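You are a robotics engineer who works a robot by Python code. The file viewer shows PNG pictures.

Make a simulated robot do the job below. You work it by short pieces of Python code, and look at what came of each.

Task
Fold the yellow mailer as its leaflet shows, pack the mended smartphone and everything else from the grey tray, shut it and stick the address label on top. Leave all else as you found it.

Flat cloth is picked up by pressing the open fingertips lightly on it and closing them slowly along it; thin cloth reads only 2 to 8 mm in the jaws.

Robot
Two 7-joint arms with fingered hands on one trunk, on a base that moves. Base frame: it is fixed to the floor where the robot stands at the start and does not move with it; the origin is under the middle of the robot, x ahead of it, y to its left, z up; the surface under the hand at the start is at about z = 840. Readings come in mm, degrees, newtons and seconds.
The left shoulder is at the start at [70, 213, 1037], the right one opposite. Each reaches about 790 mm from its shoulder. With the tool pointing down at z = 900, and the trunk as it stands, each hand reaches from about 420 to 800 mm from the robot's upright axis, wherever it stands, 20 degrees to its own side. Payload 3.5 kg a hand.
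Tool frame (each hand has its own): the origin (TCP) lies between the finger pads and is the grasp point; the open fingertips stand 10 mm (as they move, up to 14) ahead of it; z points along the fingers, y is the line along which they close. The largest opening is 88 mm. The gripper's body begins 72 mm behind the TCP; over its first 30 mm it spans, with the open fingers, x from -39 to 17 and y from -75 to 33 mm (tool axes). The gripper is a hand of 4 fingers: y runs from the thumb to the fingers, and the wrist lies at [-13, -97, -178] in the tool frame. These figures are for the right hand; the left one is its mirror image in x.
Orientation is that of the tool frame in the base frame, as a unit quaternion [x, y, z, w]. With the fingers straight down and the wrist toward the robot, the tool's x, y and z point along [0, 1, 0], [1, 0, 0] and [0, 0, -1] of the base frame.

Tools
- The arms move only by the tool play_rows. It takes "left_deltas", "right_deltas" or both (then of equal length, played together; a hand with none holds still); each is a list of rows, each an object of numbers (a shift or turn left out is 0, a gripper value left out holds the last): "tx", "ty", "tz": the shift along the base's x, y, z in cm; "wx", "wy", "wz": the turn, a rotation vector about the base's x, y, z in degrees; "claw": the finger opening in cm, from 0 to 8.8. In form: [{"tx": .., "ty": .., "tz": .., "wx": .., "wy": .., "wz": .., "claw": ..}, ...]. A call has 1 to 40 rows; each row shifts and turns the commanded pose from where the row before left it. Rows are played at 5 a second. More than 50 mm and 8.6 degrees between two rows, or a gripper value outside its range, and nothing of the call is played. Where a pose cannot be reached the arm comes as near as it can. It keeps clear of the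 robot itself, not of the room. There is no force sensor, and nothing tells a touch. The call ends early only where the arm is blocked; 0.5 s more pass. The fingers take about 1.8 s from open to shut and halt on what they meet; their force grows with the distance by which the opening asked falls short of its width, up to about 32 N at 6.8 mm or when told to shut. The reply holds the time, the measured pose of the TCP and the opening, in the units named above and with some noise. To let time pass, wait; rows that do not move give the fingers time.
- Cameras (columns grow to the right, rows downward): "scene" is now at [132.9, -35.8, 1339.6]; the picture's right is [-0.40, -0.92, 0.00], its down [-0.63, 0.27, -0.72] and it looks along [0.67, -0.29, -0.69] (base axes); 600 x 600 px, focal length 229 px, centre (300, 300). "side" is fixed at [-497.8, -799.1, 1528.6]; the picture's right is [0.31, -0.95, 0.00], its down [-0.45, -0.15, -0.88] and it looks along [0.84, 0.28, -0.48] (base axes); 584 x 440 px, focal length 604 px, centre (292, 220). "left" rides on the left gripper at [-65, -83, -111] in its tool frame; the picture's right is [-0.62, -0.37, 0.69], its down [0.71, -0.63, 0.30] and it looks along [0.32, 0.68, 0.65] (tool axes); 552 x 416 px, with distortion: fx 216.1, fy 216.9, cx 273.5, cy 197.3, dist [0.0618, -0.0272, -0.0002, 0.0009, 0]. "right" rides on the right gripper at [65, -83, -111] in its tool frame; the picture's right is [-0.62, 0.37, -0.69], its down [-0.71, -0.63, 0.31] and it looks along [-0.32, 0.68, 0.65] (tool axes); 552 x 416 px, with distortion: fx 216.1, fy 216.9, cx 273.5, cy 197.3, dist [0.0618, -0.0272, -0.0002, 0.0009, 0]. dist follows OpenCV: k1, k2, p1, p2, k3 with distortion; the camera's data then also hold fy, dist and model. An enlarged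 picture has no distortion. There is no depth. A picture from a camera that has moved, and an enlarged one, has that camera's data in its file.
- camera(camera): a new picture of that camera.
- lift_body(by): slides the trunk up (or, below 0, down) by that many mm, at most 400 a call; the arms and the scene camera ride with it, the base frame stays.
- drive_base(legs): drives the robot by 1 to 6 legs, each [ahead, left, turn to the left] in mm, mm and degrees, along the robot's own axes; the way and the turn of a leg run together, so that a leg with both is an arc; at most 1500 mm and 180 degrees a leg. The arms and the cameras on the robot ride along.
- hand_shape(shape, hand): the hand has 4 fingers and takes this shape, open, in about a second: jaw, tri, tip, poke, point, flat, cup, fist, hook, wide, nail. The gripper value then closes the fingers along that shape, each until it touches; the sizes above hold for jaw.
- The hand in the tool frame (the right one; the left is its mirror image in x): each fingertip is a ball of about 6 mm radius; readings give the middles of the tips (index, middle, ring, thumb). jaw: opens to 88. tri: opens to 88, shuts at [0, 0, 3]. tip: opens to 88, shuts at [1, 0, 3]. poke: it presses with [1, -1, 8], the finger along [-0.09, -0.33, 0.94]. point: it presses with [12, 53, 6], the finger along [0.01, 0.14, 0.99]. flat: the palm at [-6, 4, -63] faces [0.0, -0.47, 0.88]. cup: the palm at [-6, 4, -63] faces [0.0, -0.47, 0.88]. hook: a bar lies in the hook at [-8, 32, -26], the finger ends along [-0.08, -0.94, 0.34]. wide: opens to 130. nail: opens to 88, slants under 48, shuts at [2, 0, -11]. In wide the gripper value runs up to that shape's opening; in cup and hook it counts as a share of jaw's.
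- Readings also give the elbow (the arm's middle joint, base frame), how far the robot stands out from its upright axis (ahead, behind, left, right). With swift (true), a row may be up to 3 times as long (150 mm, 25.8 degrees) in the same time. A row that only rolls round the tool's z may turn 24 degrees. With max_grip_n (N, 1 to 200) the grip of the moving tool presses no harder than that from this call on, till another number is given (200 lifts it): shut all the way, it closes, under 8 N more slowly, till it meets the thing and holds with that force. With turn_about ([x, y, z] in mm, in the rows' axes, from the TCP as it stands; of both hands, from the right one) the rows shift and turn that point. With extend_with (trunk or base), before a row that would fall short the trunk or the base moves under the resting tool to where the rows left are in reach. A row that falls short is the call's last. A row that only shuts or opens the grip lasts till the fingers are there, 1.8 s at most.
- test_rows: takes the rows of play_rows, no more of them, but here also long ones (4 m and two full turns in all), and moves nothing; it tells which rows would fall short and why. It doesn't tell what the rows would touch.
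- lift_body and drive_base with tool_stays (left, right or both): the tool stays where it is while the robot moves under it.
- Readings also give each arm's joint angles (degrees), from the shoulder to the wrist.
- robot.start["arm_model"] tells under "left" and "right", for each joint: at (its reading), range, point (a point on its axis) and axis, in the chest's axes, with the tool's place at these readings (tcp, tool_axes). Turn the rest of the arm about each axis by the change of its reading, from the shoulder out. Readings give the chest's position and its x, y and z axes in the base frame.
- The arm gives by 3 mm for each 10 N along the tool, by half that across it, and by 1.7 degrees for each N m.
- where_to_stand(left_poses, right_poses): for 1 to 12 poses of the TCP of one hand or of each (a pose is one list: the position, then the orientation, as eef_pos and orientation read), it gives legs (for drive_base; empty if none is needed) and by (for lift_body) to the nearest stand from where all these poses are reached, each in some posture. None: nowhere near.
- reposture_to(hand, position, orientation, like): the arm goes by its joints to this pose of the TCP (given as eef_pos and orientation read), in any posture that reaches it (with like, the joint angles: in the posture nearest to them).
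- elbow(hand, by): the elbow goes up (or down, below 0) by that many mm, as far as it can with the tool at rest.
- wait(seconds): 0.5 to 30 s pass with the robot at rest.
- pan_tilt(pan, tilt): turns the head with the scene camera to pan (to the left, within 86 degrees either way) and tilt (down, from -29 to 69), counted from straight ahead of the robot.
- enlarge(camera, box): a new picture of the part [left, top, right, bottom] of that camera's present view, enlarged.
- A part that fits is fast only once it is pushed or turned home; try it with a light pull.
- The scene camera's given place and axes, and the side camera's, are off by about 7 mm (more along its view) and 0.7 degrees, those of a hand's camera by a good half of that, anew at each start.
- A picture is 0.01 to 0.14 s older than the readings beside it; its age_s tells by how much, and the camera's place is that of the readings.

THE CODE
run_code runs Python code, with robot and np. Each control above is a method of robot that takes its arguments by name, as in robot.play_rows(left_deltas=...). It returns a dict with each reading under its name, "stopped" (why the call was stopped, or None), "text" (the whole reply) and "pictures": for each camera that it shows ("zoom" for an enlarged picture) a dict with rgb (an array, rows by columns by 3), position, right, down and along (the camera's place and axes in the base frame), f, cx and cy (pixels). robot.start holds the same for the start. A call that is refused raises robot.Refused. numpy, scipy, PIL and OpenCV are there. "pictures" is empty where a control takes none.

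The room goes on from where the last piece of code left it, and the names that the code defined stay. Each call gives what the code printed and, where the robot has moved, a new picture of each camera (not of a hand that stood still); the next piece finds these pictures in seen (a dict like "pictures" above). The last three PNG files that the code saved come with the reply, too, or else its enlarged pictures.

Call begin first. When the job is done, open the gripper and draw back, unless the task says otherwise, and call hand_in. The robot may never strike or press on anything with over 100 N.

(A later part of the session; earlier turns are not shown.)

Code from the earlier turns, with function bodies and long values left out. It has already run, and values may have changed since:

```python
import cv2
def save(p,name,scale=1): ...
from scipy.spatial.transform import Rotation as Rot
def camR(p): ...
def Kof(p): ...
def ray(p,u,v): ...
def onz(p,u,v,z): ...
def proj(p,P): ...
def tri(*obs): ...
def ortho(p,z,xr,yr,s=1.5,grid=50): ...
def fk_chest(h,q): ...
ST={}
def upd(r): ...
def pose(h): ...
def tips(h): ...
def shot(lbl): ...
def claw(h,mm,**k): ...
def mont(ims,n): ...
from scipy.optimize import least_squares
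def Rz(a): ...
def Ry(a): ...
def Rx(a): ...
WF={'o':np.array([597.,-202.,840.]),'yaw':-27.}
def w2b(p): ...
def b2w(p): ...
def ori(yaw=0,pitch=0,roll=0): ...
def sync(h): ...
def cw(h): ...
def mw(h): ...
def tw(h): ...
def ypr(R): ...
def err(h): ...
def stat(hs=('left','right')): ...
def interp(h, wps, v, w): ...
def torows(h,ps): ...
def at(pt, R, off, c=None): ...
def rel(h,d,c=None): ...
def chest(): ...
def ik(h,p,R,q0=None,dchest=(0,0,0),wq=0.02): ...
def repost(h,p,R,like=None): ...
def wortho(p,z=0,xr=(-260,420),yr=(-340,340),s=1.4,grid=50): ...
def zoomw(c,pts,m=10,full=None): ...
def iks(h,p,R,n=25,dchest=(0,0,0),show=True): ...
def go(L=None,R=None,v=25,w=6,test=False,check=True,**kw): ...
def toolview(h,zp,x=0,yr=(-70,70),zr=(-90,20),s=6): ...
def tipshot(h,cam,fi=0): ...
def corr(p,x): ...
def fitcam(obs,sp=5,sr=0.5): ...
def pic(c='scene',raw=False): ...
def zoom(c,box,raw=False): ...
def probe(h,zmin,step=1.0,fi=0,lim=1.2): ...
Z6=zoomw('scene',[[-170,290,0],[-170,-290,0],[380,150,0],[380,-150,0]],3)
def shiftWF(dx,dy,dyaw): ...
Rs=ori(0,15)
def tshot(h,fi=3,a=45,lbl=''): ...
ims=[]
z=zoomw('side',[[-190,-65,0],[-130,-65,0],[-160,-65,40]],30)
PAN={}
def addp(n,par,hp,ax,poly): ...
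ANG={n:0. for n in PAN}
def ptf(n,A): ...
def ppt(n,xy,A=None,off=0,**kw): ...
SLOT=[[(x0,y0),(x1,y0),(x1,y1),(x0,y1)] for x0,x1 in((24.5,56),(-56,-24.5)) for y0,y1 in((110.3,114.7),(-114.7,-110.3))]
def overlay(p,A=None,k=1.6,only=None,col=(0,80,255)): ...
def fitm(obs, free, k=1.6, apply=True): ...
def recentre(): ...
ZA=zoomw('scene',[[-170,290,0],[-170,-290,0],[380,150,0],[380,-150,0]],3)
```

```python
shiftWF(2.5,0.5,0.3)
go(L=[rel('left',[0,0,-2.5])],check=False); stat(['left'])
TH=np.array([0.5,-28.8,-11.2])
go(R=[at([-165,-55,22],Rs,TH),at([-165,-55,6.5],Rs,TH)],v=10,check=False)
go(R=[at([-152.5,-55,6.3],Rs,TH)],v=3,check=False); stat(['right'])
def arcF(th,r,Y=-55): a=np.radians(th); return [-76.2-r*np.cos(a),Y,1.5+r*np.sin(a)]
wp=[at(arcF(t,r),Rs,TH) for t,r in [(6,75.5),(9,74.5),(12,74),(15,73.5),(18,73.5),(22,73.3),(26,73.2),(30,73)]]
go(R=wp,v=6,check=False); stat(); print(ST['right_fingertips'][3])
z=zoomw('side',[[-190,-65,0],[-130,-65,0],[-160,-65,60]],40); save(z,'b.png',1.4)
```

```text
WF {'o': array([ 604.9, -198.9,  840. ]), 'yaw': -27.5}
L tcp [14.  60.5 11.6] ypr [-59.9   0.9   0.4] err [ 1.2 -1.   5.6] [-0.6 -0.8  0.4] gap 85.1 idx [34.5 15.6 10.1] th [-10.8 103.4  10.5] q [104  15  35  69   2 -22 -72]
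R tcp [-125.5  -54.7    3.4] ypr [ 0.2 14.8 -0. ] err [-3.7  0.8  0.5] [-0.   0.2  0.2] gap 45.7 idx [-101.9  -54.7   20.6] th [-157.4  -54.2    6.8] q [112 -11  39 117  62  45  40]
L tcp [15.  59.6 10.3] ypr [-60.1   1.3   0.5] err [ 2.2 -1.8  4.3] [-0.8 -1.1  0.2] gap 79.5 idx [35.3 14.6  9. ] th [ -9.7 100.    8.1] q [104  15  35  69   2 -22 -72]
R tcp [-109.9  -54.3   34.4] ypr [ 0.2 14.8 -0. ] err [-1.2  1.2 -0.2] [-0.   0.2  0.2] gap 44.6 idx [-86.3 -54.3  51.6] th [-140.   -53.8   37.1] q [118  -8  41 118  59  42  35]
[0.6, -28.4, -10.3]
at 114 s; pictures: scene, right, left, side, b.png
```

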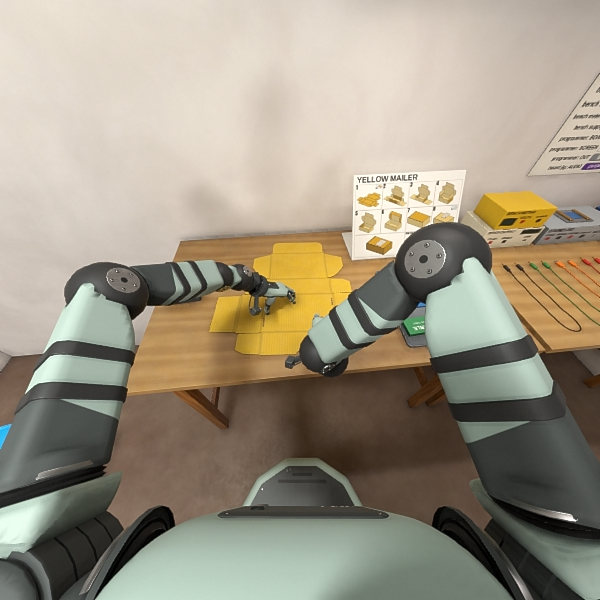

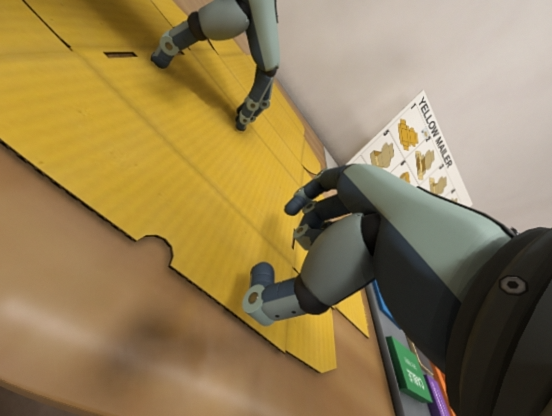

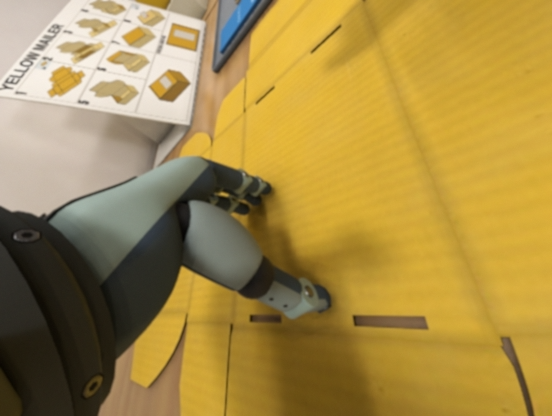

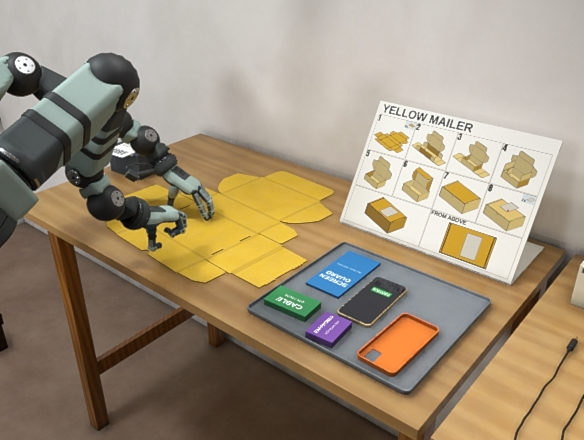

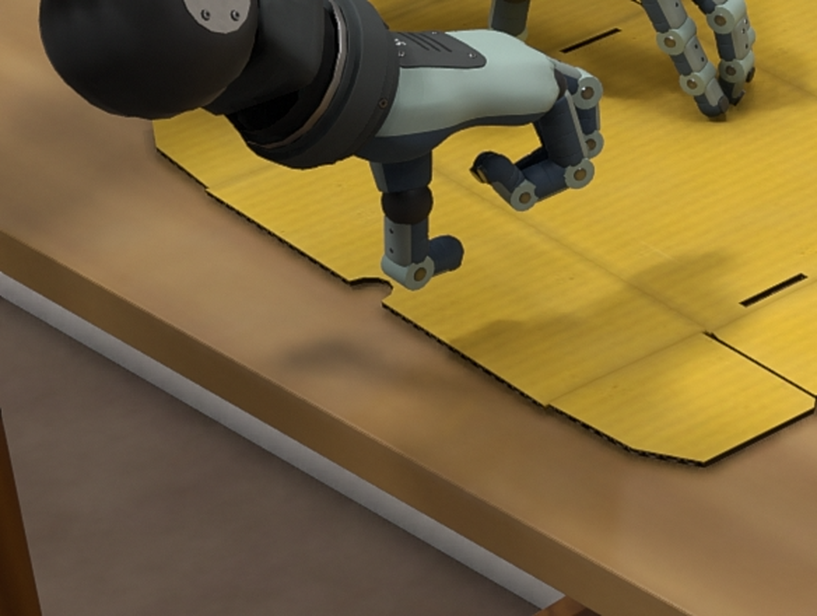

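```python
go(L=[rel('left',[0,0,50]),([-20,210,160],ori(-50,0))],R=[rel('right',[0,0,40]),([-100,-230,170],ori(30,10))])
WF0={'o':np.array([602.4,-198.2,840.]),'yaw':-27.8}
def gray(im): 
    f=im.astype(np.float32); return cv2.GaussianBlur((f[...,0]+f[...,1])/2-f[...,2],(0,0),1.0)
_sv=dict(WF); WF.update(WF0); TPL=wortho(Z6,3,xr=(-180,200),yr=(-300,300),s=1.5,grid=0); WF.update(_sv)
def locate(mask_xy=((-170,190),(-290,290)),show=True,zp=None):
    zp=zp or zoomw('scene',[[-170,290,0],[-170,-290,0],[300,150,0],[300,-150,0]],3)
    im=wortho(zp,3,xr=(-180,200),yr=(-300,300),s=1.5,grid=0); a=gray(TPL);b=gray(im)
    m=np.zeros(a.shape,np.uint8);(x0,x1),(y0,y1)=mask_xy; m[int((200-x1)*1.5):int((200-x0)*1.5),int((300-y1)*1.5):int((300-y0)*1.5)]=1
    M=np.eye(2,3,dtype=np.float32)
    for sg in (8,3,1):
        cc,M=cv2.findTransformECC(cv2.GaussianBlur(a,(0,0),sg),cv2.GaussianBlur(b,(0,0),sg),M,cv2.MOTION_EUCLIDEAN,(3,100,1e-6),m,1)
    c=M@np.array([450,300,1.]); dx=(300-c[1])/1.5;dy=(450-c[0])/1.5;dyaw=-np.degrees(np.arctan2(M[1,0],M[0,0]))
    print('cc',round(cc,3),'shift',round(dx,1),round(dy,1),round(dyaw,2)); shiftWF(dx,dy,dyaw); return zp
zp=locate(); save(overlay(zp),'a.png')
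```

```text
cc 0.967 shift 3.1 -2.0 1.42
WF {'o': array([ 606.7, -202.1,  840. ]), 'yaw': np.float32(-26.07824)}
at 120 s; pictures: scene, right, left, side, a.png
```

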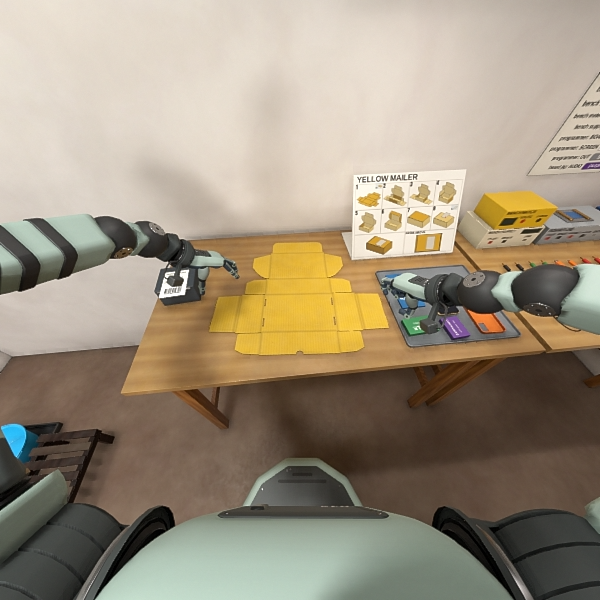

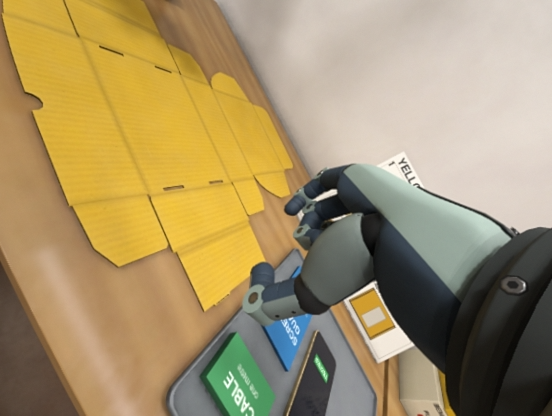

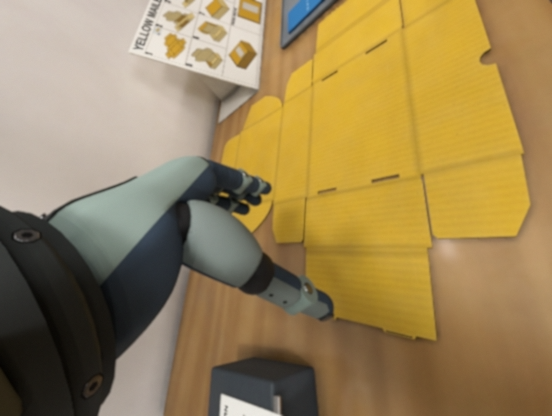

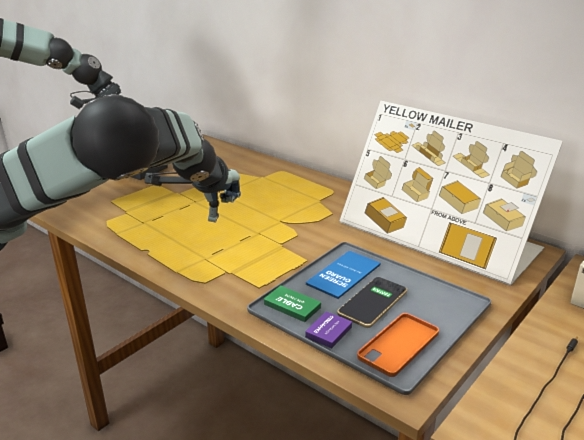

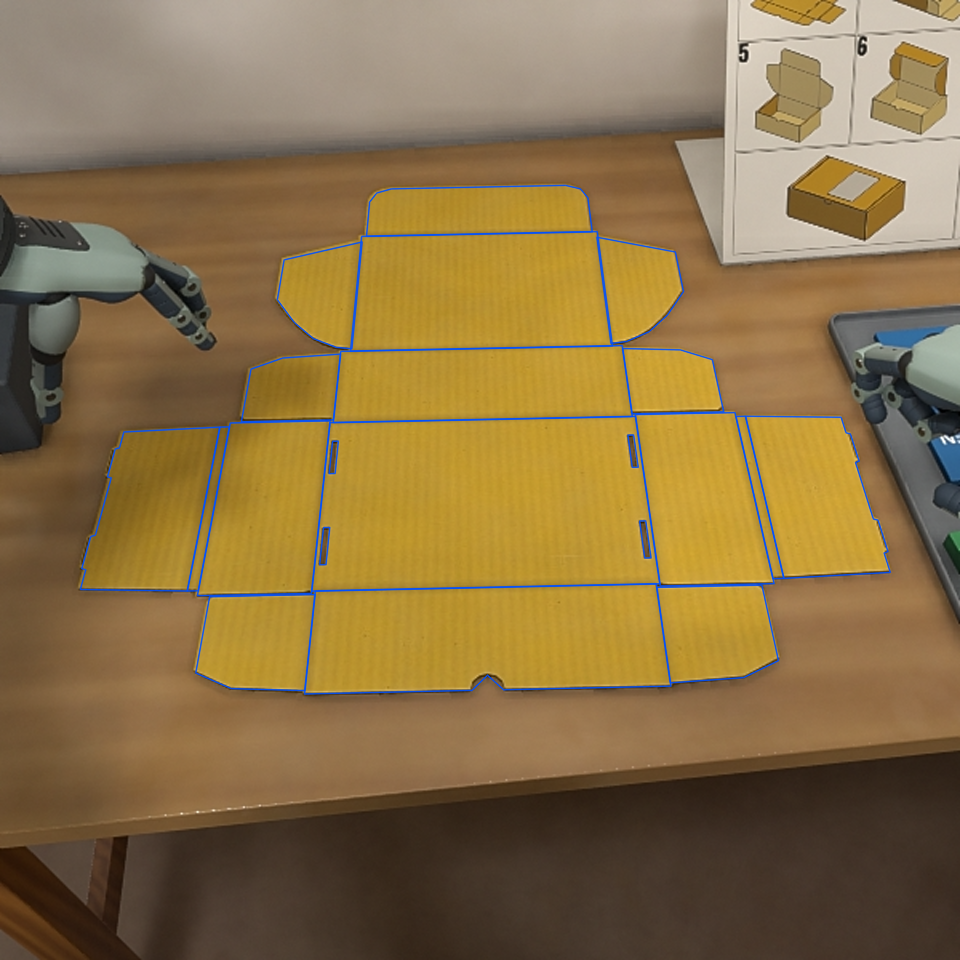

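```python
WF['yaw']=float(WF['yaw'])
RL=ori(-72,-2)
go(L=[([25,-10,70],RL),([25,-10,17],RL)]); go(L=[([25,-10,7.5],RL)],v=4); stat(['left'])
Rs=ori(0,18)
go(R=[at([-170,-60,80],Rs,TH),at([-165,-35,20],Rs,TH)]); go(R=[at([-163,-35,6.8],Rs,TH)],v=5,check=False)
go(R=[at([-153,-35,6.5],Rs,TH)],v=3,check=False); stat(['right'])
ims=[tshot('right',lbl='0')]
for t,r in [(7,76),(10,75.5),(13,75),(17,74.5),(22,74)]:
    go(R=[at(arcF(t,r,-35),Rs,TH)],v=2.5,check=False); print(t,err('right')[0],tw('right')[3],err('left')[0]); ims.append(tshot('right',lbl=str(t)))
save(mont(ims,3),'a.png')
z=zoomw('side',[[-190,-35,0],[-130,-35,0],[-160,-35,60]],40); save(z,'b.png',1.4)
```

```text
L tcp [ 25.3 -11.3  13.3] ypr [-72.1  -0.9   0.3] err [ 0.3 -1.3  5.8] [-0.9 -0.6 -0.1] gap 81.6 idx [ 35.9 -59.4  10.2] th [10.2 36.3 13.4] q [ 97   1  35  49   1 -36 -72]
R tcp [-126.9  -35.3    5.5] ypr [ 0.4 17.4 -0.2] err [-4.8  0.2  0.8] [-0.2  0.6  0.3] gap 45.6 idx [-104.2  -35.2   23.7] th [-159.1  -35.9    7.1] q [109 -12  41 114  66  48  41]
7 [-3.   1.2 -1.8] [-154.1  -33.5    8.5] [ 1.5 -0.8  4.9]
10 [-3.4 -0.3 -1.8] [-153.4  -35.1   12.5] [ 1.5 -0.7  5.5]
13 [-5.2 -0.1 -1.4] [-154.   -34.7   16.4] [ 2.  -2.6  4.5]
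17 [-4.4 -0.6 -1.9] [-153.1  -36.6   22.9] [ 2.1 -2.3  4.9]
22 [-4.   0.1 -2. ] [-149.1  -33.6   26.9] [ 3.  -2.4  5.8]
at 135 s; pictures: scene, right, left, side, a.png, b.png
```

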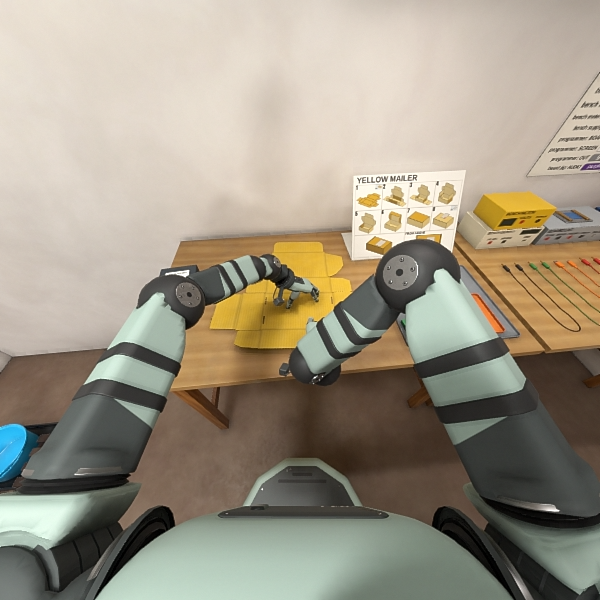

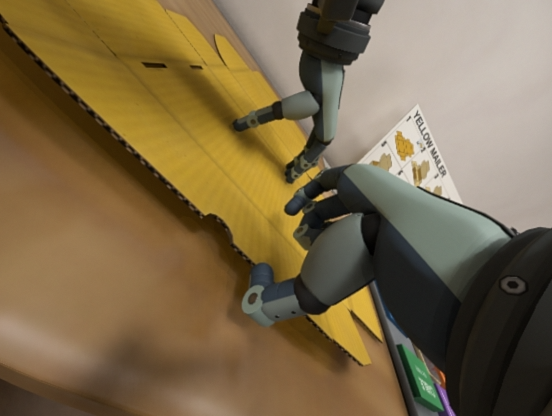

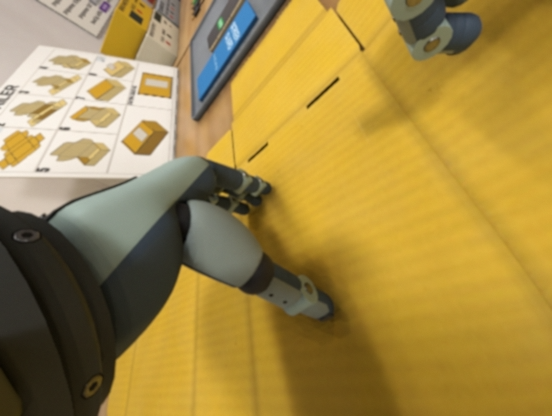

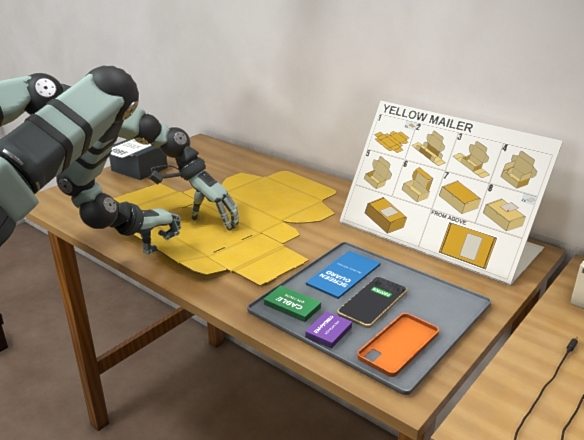

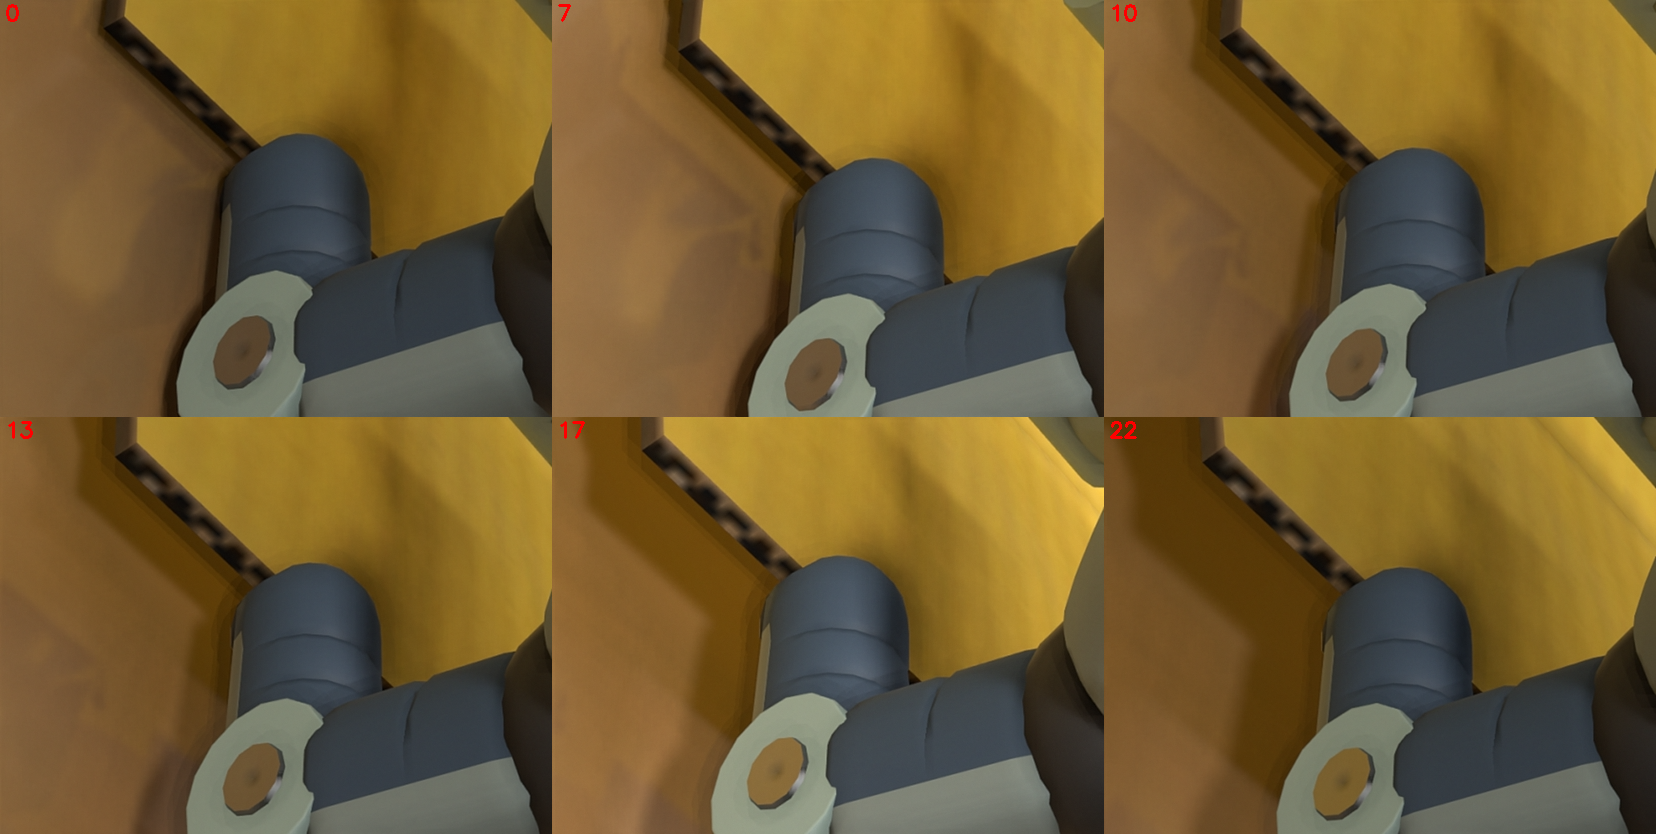

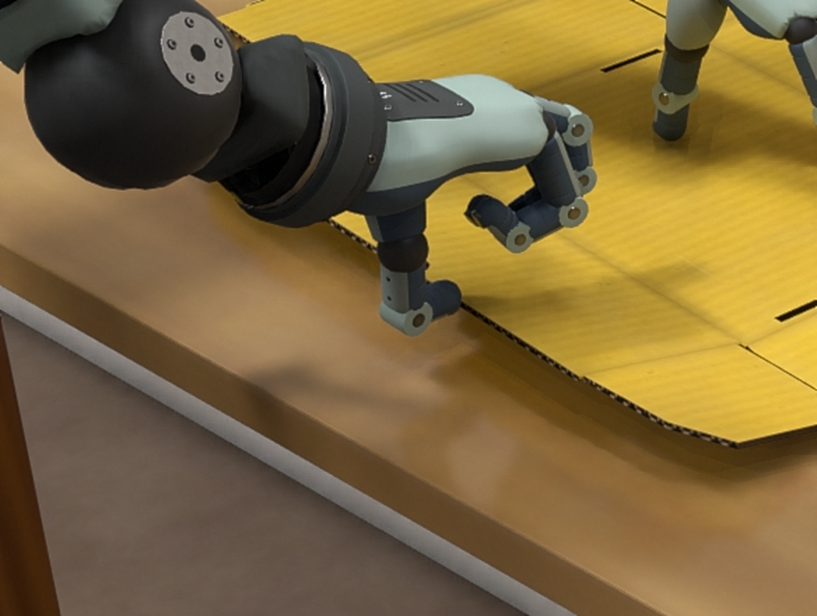

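```python
for t,r in [(30,74),(38,74),(46,74),(54,74),(62,74)]:
    go(R=[at(arcF(t,r,-35),Rs,TH)],v=5,check=False); print(t,err('right')[0],tw('right')[3],err('left')[0])
BOXP=[[-170,130,0],[-170,-200,0],[60,130,120],[60,-200,120]]
z1=zoomw('side',BOXP,5)
go(R=[rel('right',[-25,0,15]),rel('right',[-50,-60,70]),([-120,-230,170],ori(30,10))],v=20)
upd(robot.wait(seconds=1))
z2=zoomw('side',BOXP,5); save(np.hstack([z1['rgb'],z2['rgb']]),'a.png',1.3)
ZA=zoomw('scene',[[-170,290,0],[-170,-290,0],[200,150,0],[200,-150,0]],3); ANG['F']=30; save(overlay(ZA),'b.png')
```

```text
30 [-3.2  0.4 -2.1] [-144.5  -34.7   35.7] [ 3.1 -2.2  6.2]
38 [-5.1 -0.3 -1.2] [-139.8  -36.2   46.2] [ 3.3 -1.8  6.1]
46 [-1.9  0.4 -1. ] [-129.7  -35.5   54.1] [ 1.8 -1.2  5.9]
54 [-4.   0.4 -0.8] [-122.7  -34.8   61.5] [ 1.5 -0.9  5.9]
62 [-4.1 -0.1 -0.4] [-116.5  -35.9   66.1] [ 1.4 -1.3  5.9]
at 144 s; pictures: scene, right, side, a.png, b.png
```

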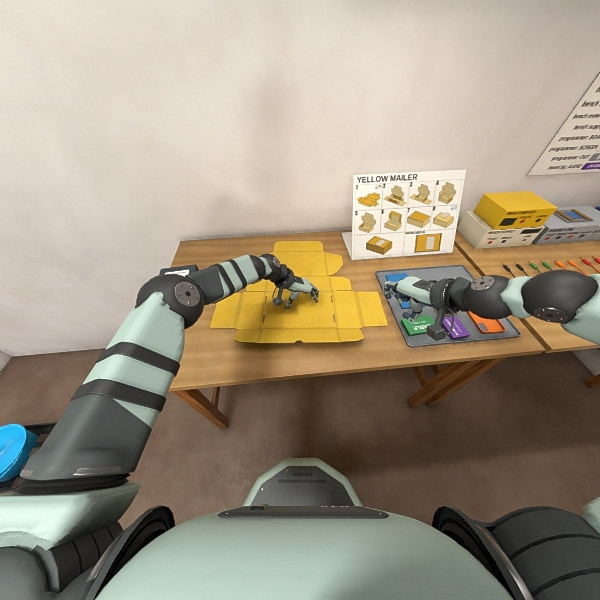

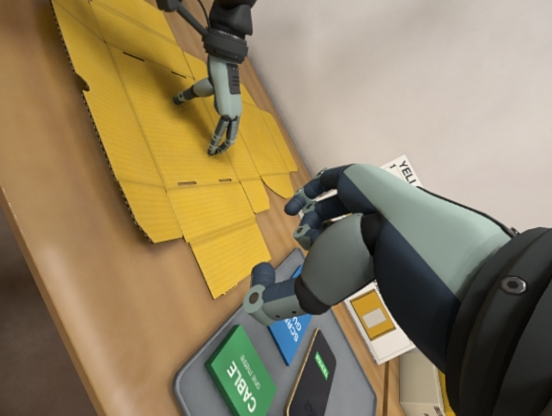

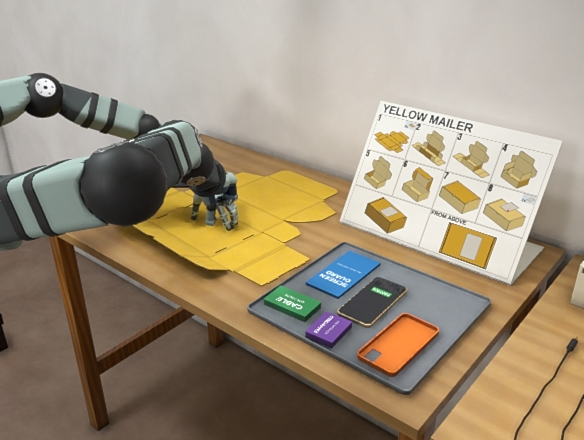

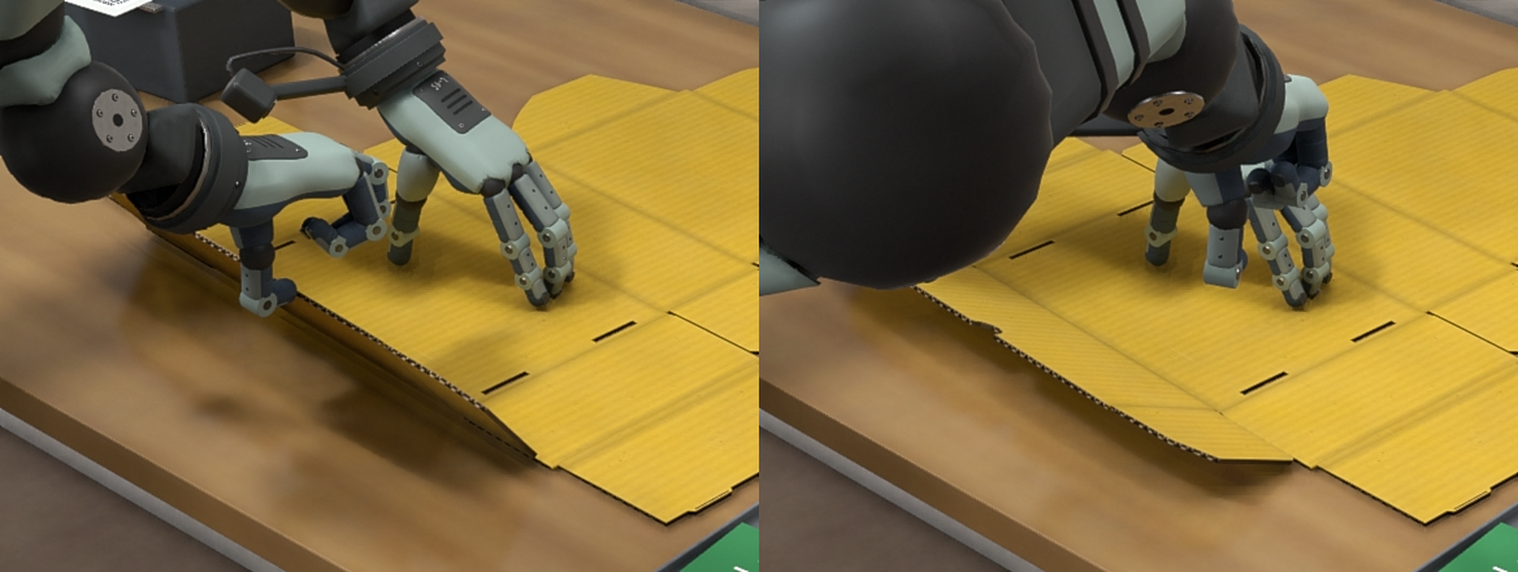

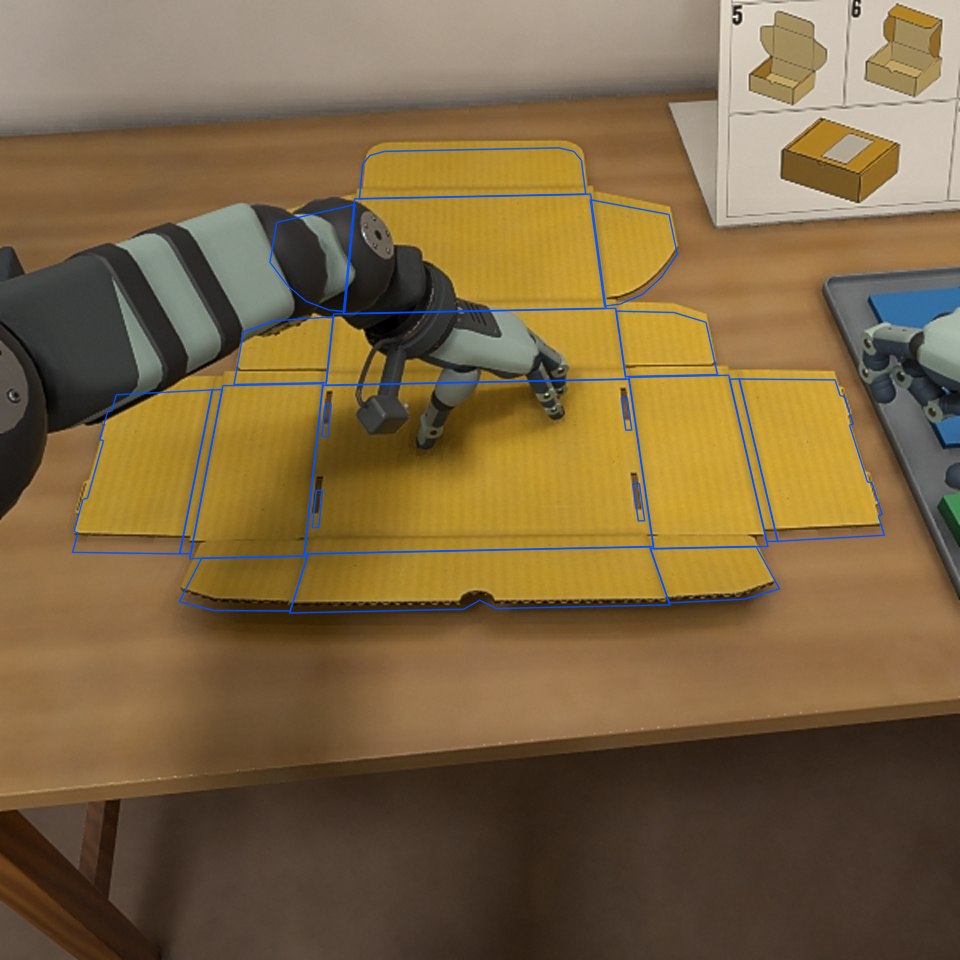

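```python
go(L=[rel('left',[0,0,60]),([-20,210,160],ori(-50,0))])
zp=locate(mask_xy=((-55,190),(-290,290))); save(overlay(zp),'a.png')
```

```text
cc 0.966 shift 11.0 -0.4 -0.8
WF {'o': array([ 616.4, -207.4,  840. ]), 'yaw': np.float32(-26.874258)}
at 148 s; pictures: scene, left, side, a.png
```

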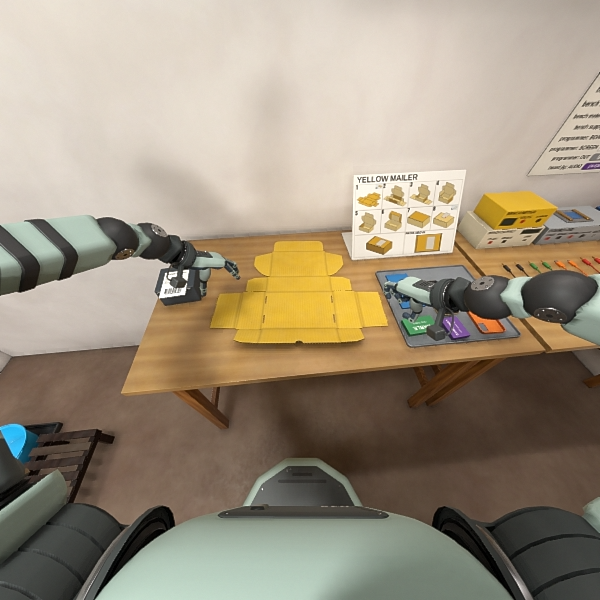

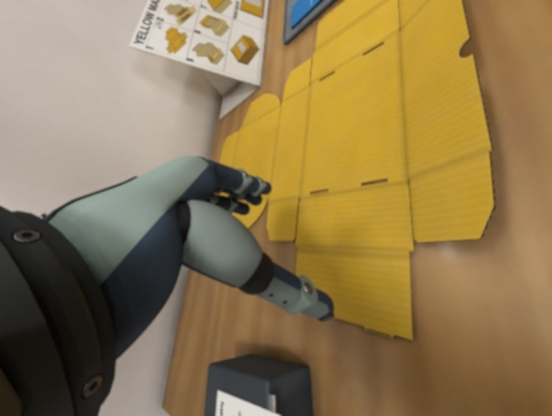

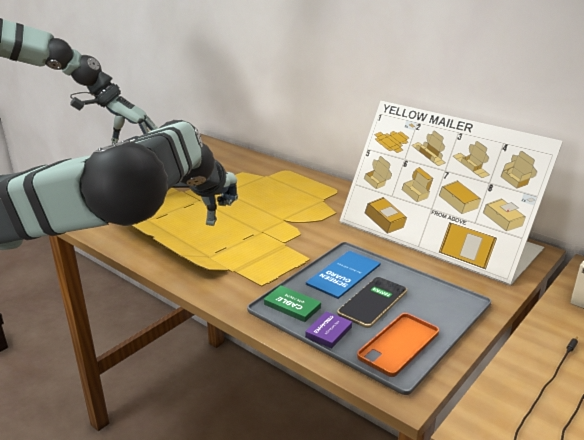

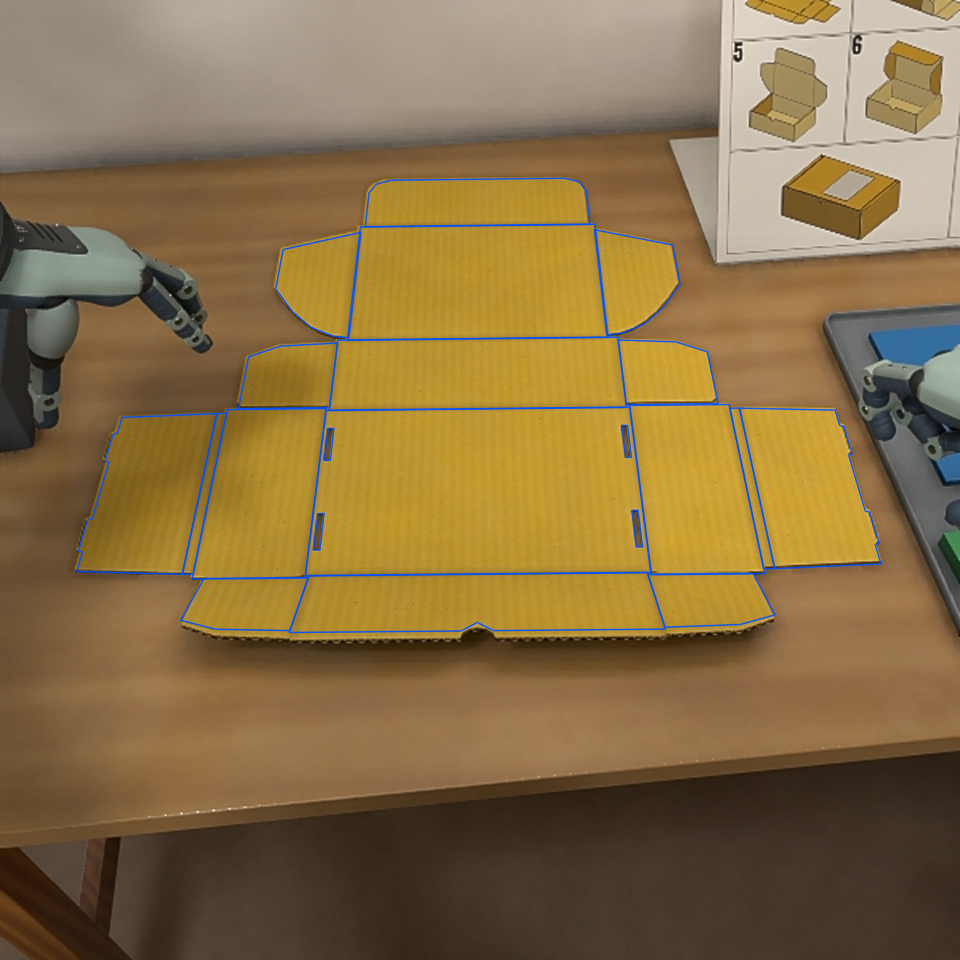

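```python
WF['yaw']=float(WF['yaw'])
def shiftWF(dx,dy,dyaw):
    WF['o']=w2b([dx,dy,0]); WF['yaw']=float(WF['yaw']+dyaw); print('WF',WF['o'],round(WF['yaw'],2))
RL=ori(-60,-1)
go(L=[([10,62,90],RL),([10,62,17],RL)]); go(L=[([10,62,8],RL)],v=4)
Rs=ori(0,15)
def fF(t,r,Y=-35): return ppt('F',(-76.2-r,Y),F=t,off=-7.5)
go(R=[at([-180,-60,90],Rs,TH),at([-170,-35,22],Rs,TH)])
wp=[at(fF(20,70),Rs,TH)]+[at(fF(t,r),Rs,TH) for t,r in [(30,70),(40,69),(50,68),(60,67),(70,66),(80,66),(90,66),(100,66),(106,66),(112,66)]]
go(R=wp,v=8); stat()
z1=zoomw('side',BOXP,5)
go(R=[at(fF(t,66),Rs,TH) for t in (100,90,75)]+[at([-130,-50,130],Rs,TH)],v=12)
go(R=[([-120,-230,170],ori(30,10))],L=[rel('left',[0,0,100]),([-20,210,160],ori(-50,0))])
ANG['F']=85
zp=locate(mask_xy=((-10,190),(-290,290))); save(overlay(zp),'a.png'); save(z1,'b.png')
```

```text
L tcp [12.3 59.6 12.4] ypr [-59.7   0.1   0.6] err [ 2.3 -2.4  4.4] [-0.7 -1.1  0.3] gap 81.6 idx [33.  14.8 10.2] th [-13.6 102.9  12.1] q [102  14  37  65   5 -24 -72]
R tcp [-30.8 -34.2  63. ] ypr [-0.3 15.   0. ] err [-3.   1.3  0.9] [ 0.   0.  -0.3] gap 45.1 idx [ -7.2 -34.4  80.3] th [-62.  -33.   65.8] q [117  -3  41  98  45  30   8]
cc 0.948 shift 3.9 -1.2 0.89
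WF [ 619.4 -210.2  840. ] -25.98
at 169 s; pictures: scene, right, left, side, a.png, b.png
```

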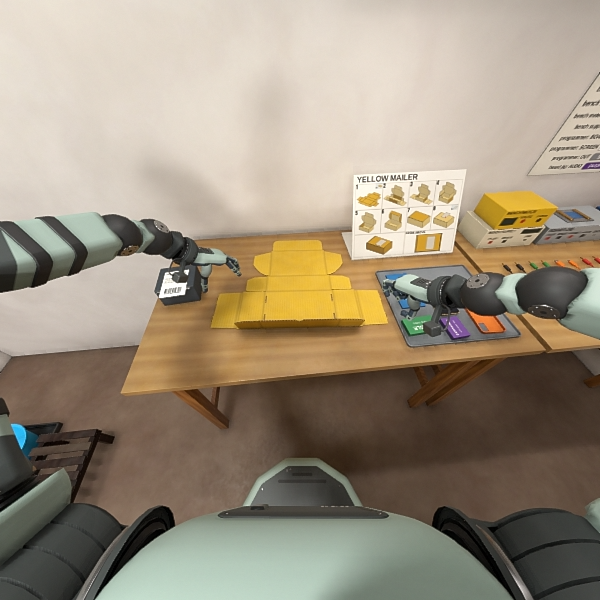

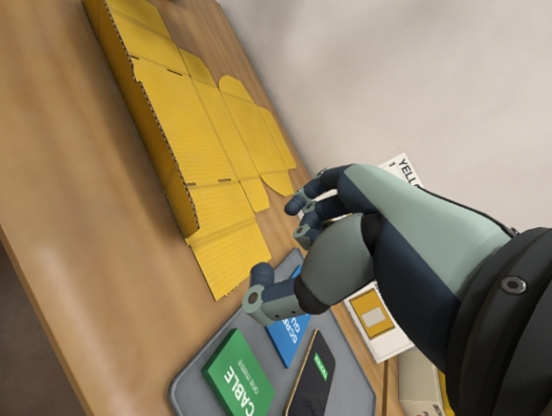

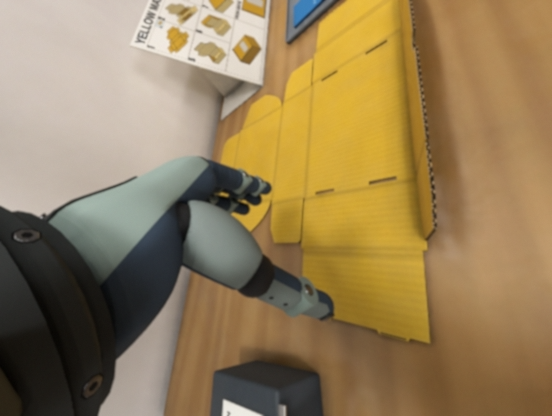

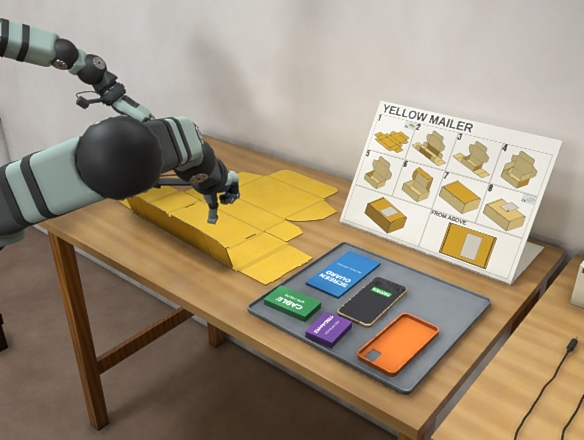

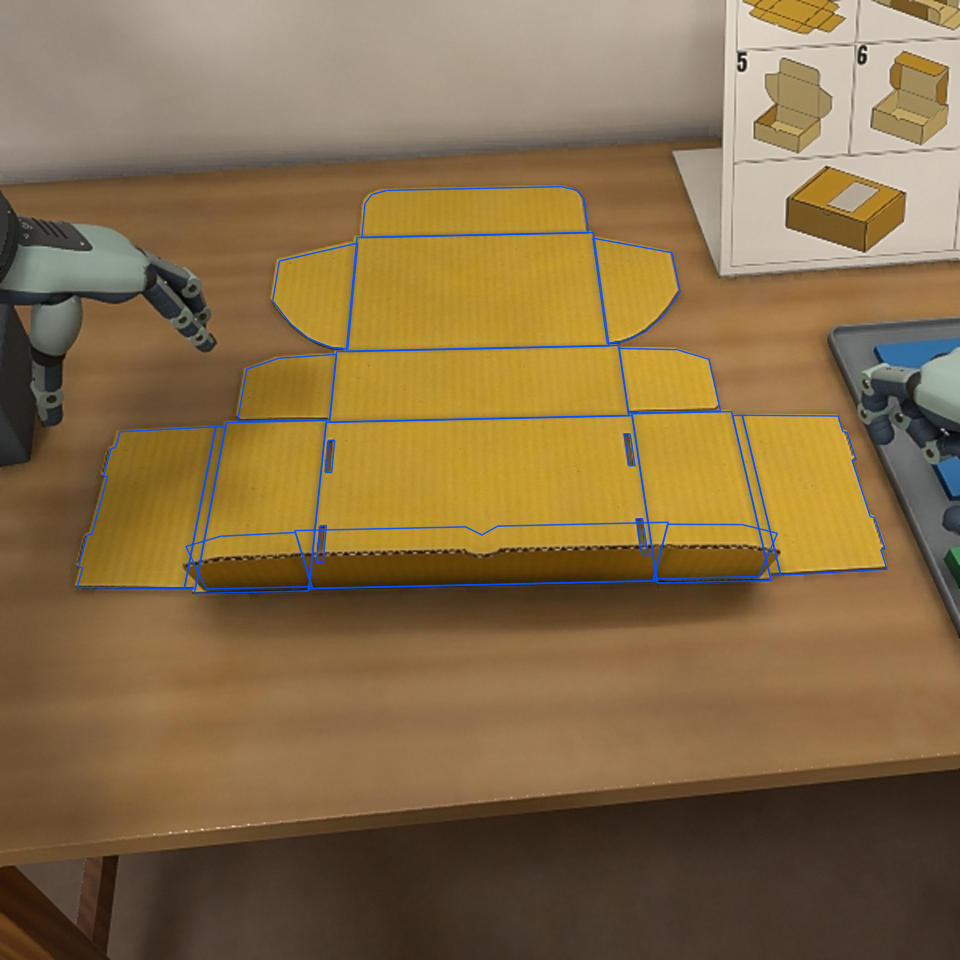

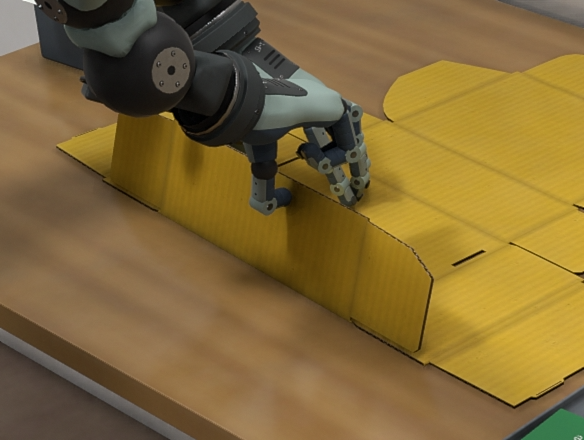

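```python
fitm([(zp,'F',(-152.3,116),(292,554)),(zp,'F',(-152.3,-116),(670,547)),(zp,'Fel',(-136,187.5),(185,566)),(zp,'Fer',(-136,-187.5),(779,552))],['F'])
def wallang(P,hx,sgn):
    # angle of a wall hinged at X=hx with a 7.5 mm ball on its outer face
    d=np.array([(P[0]-hx)*sgn,P[2]-1.5]); return np.degrees(np.arctan2(d[1],d[0])+np.arcsin(7.5/np.linalg.norm(d)))
print(wallang([-62,0,65.8],-76.2+4.4,-1), wallang([-116.5,0,66.1],-76.2+10.5,-1))
```

```text
{'F': 72.4} res [ 0.4  0.6  0.4 -0.3 -1.2 -0.5  0.7 -0.1]
105.28725242602668 57.05545782183062
at 169 s; pictures: none, as the robot has not moved
```

```python
go(L=[([15,62,110],RL),([15,62,17],RL)]); go(L=[([15,62,7.5],RL)],v=4)
go(R=[at([-150,-60,130],Rs,TH),at(fF(62,66),Rs,TH)])
go(R=[at(fF(t,r),Rs,TH) for t,r in [(75,66),(90,66),(100,66),(110,67),(118,68),(124,68)]],v=8); print(tw('right')[3],wallang(tw('right')[3],-76.2+3,-1),err('left')[0])
go(R=[at(fF(128,69),Rs,TH)],v=4); print(tw('right')[3],wallang(tw('right')[3],-76.2+3,-1),err('left')[0]); P_=w2b(tw('right')[3])
z1=zoomw('side',BOXP,5)
go(R=[at(fF(t,68),Rs,TH) for t in (115,100,80)]+[at([-130,-50,130],Rs,TH)],v=12)
go(R=[([-120,-230,170],ori(30,10))],L=[rel('left',[0,0,100]),([-20,210,160],ori(-50,0))])
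ANG['F']=89
zp=locate(mask_xy=((0,190),(-290,290))); save(overlay(zp),'a.png'); save(z1,'b.png'); print(wallang(b2w(P_),-76.2,-1))
```

```text
[-46.2 -34.8  60.1] 121.42180011133986 [ 2.6 -1.4  3.7]
[-42.2 -33.5  60. ] 124.4096719995078 [ 1.9 -2.4  4.6]
cc 0.943 shift 3.9 -1.5 1.15
WF [ 622.2 -213.2  840. ] -24.83
123.32810395513528
at 193 s; pictures: scene, right, side, a.png, b.png
```

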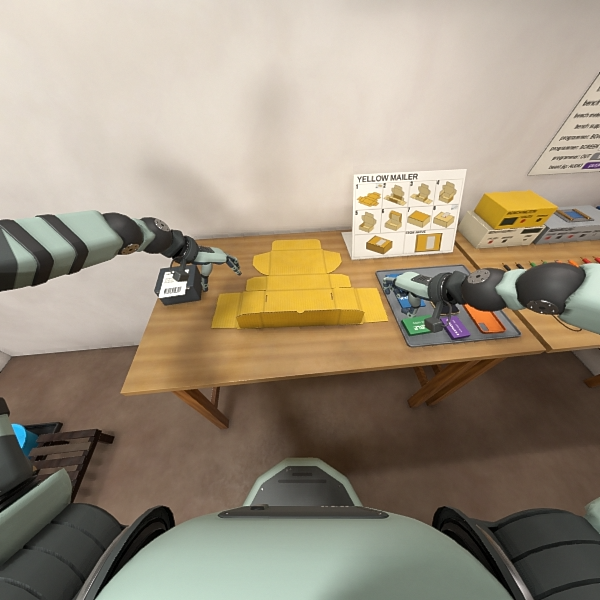

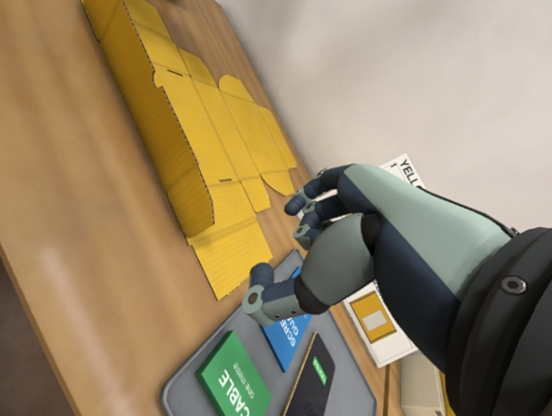

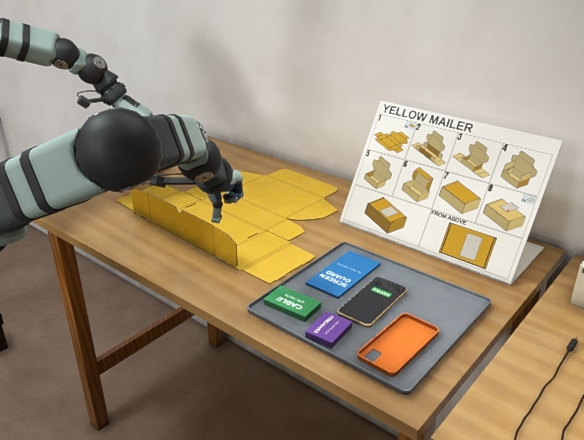

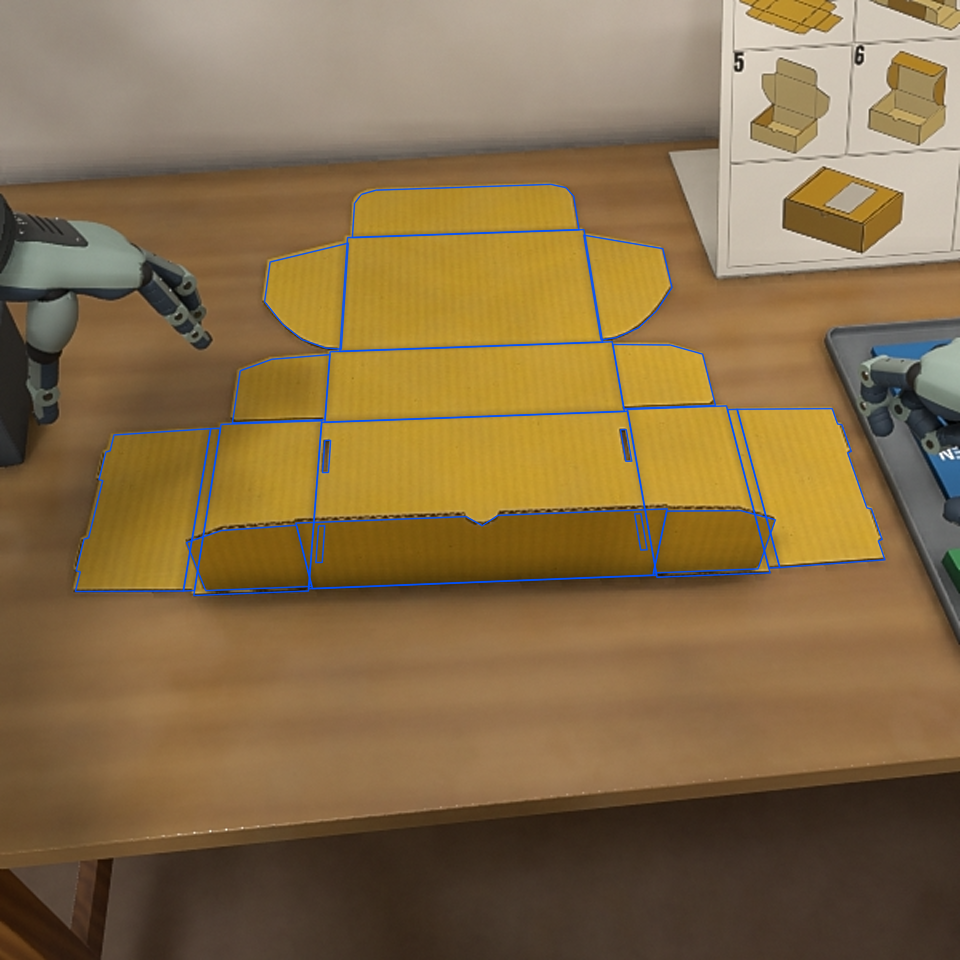

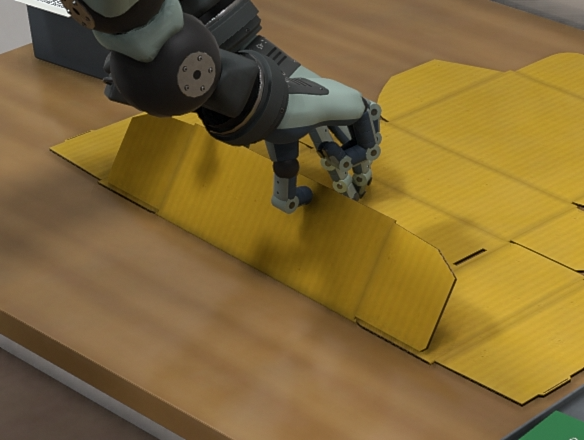

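```python
go(R=[([-200,-330,260],ori(30,10))],L=[([-170,330,260],ori(-40,0))])
ZT=zoom('scene',[110,100,540,530])
save(wortho(ZT,0,xr=(-330,520),yr=(-680,560),s=1.1),'a.png')
print(b2w(chest()[0]),ST['stands out'])
f=pic('scene'); print(b2w(onz(f,300,458,200)),b2w(onz(f,300,458,350)))
```

```text
[-615.2   19.   315.4] [497.0, 265.0, 559.0, 571.0]
[-355.9   20.2 -640. ] [-370.1   19.2 -490. ]
at 200 s; pictures: scene, right, left, side, a.png
```

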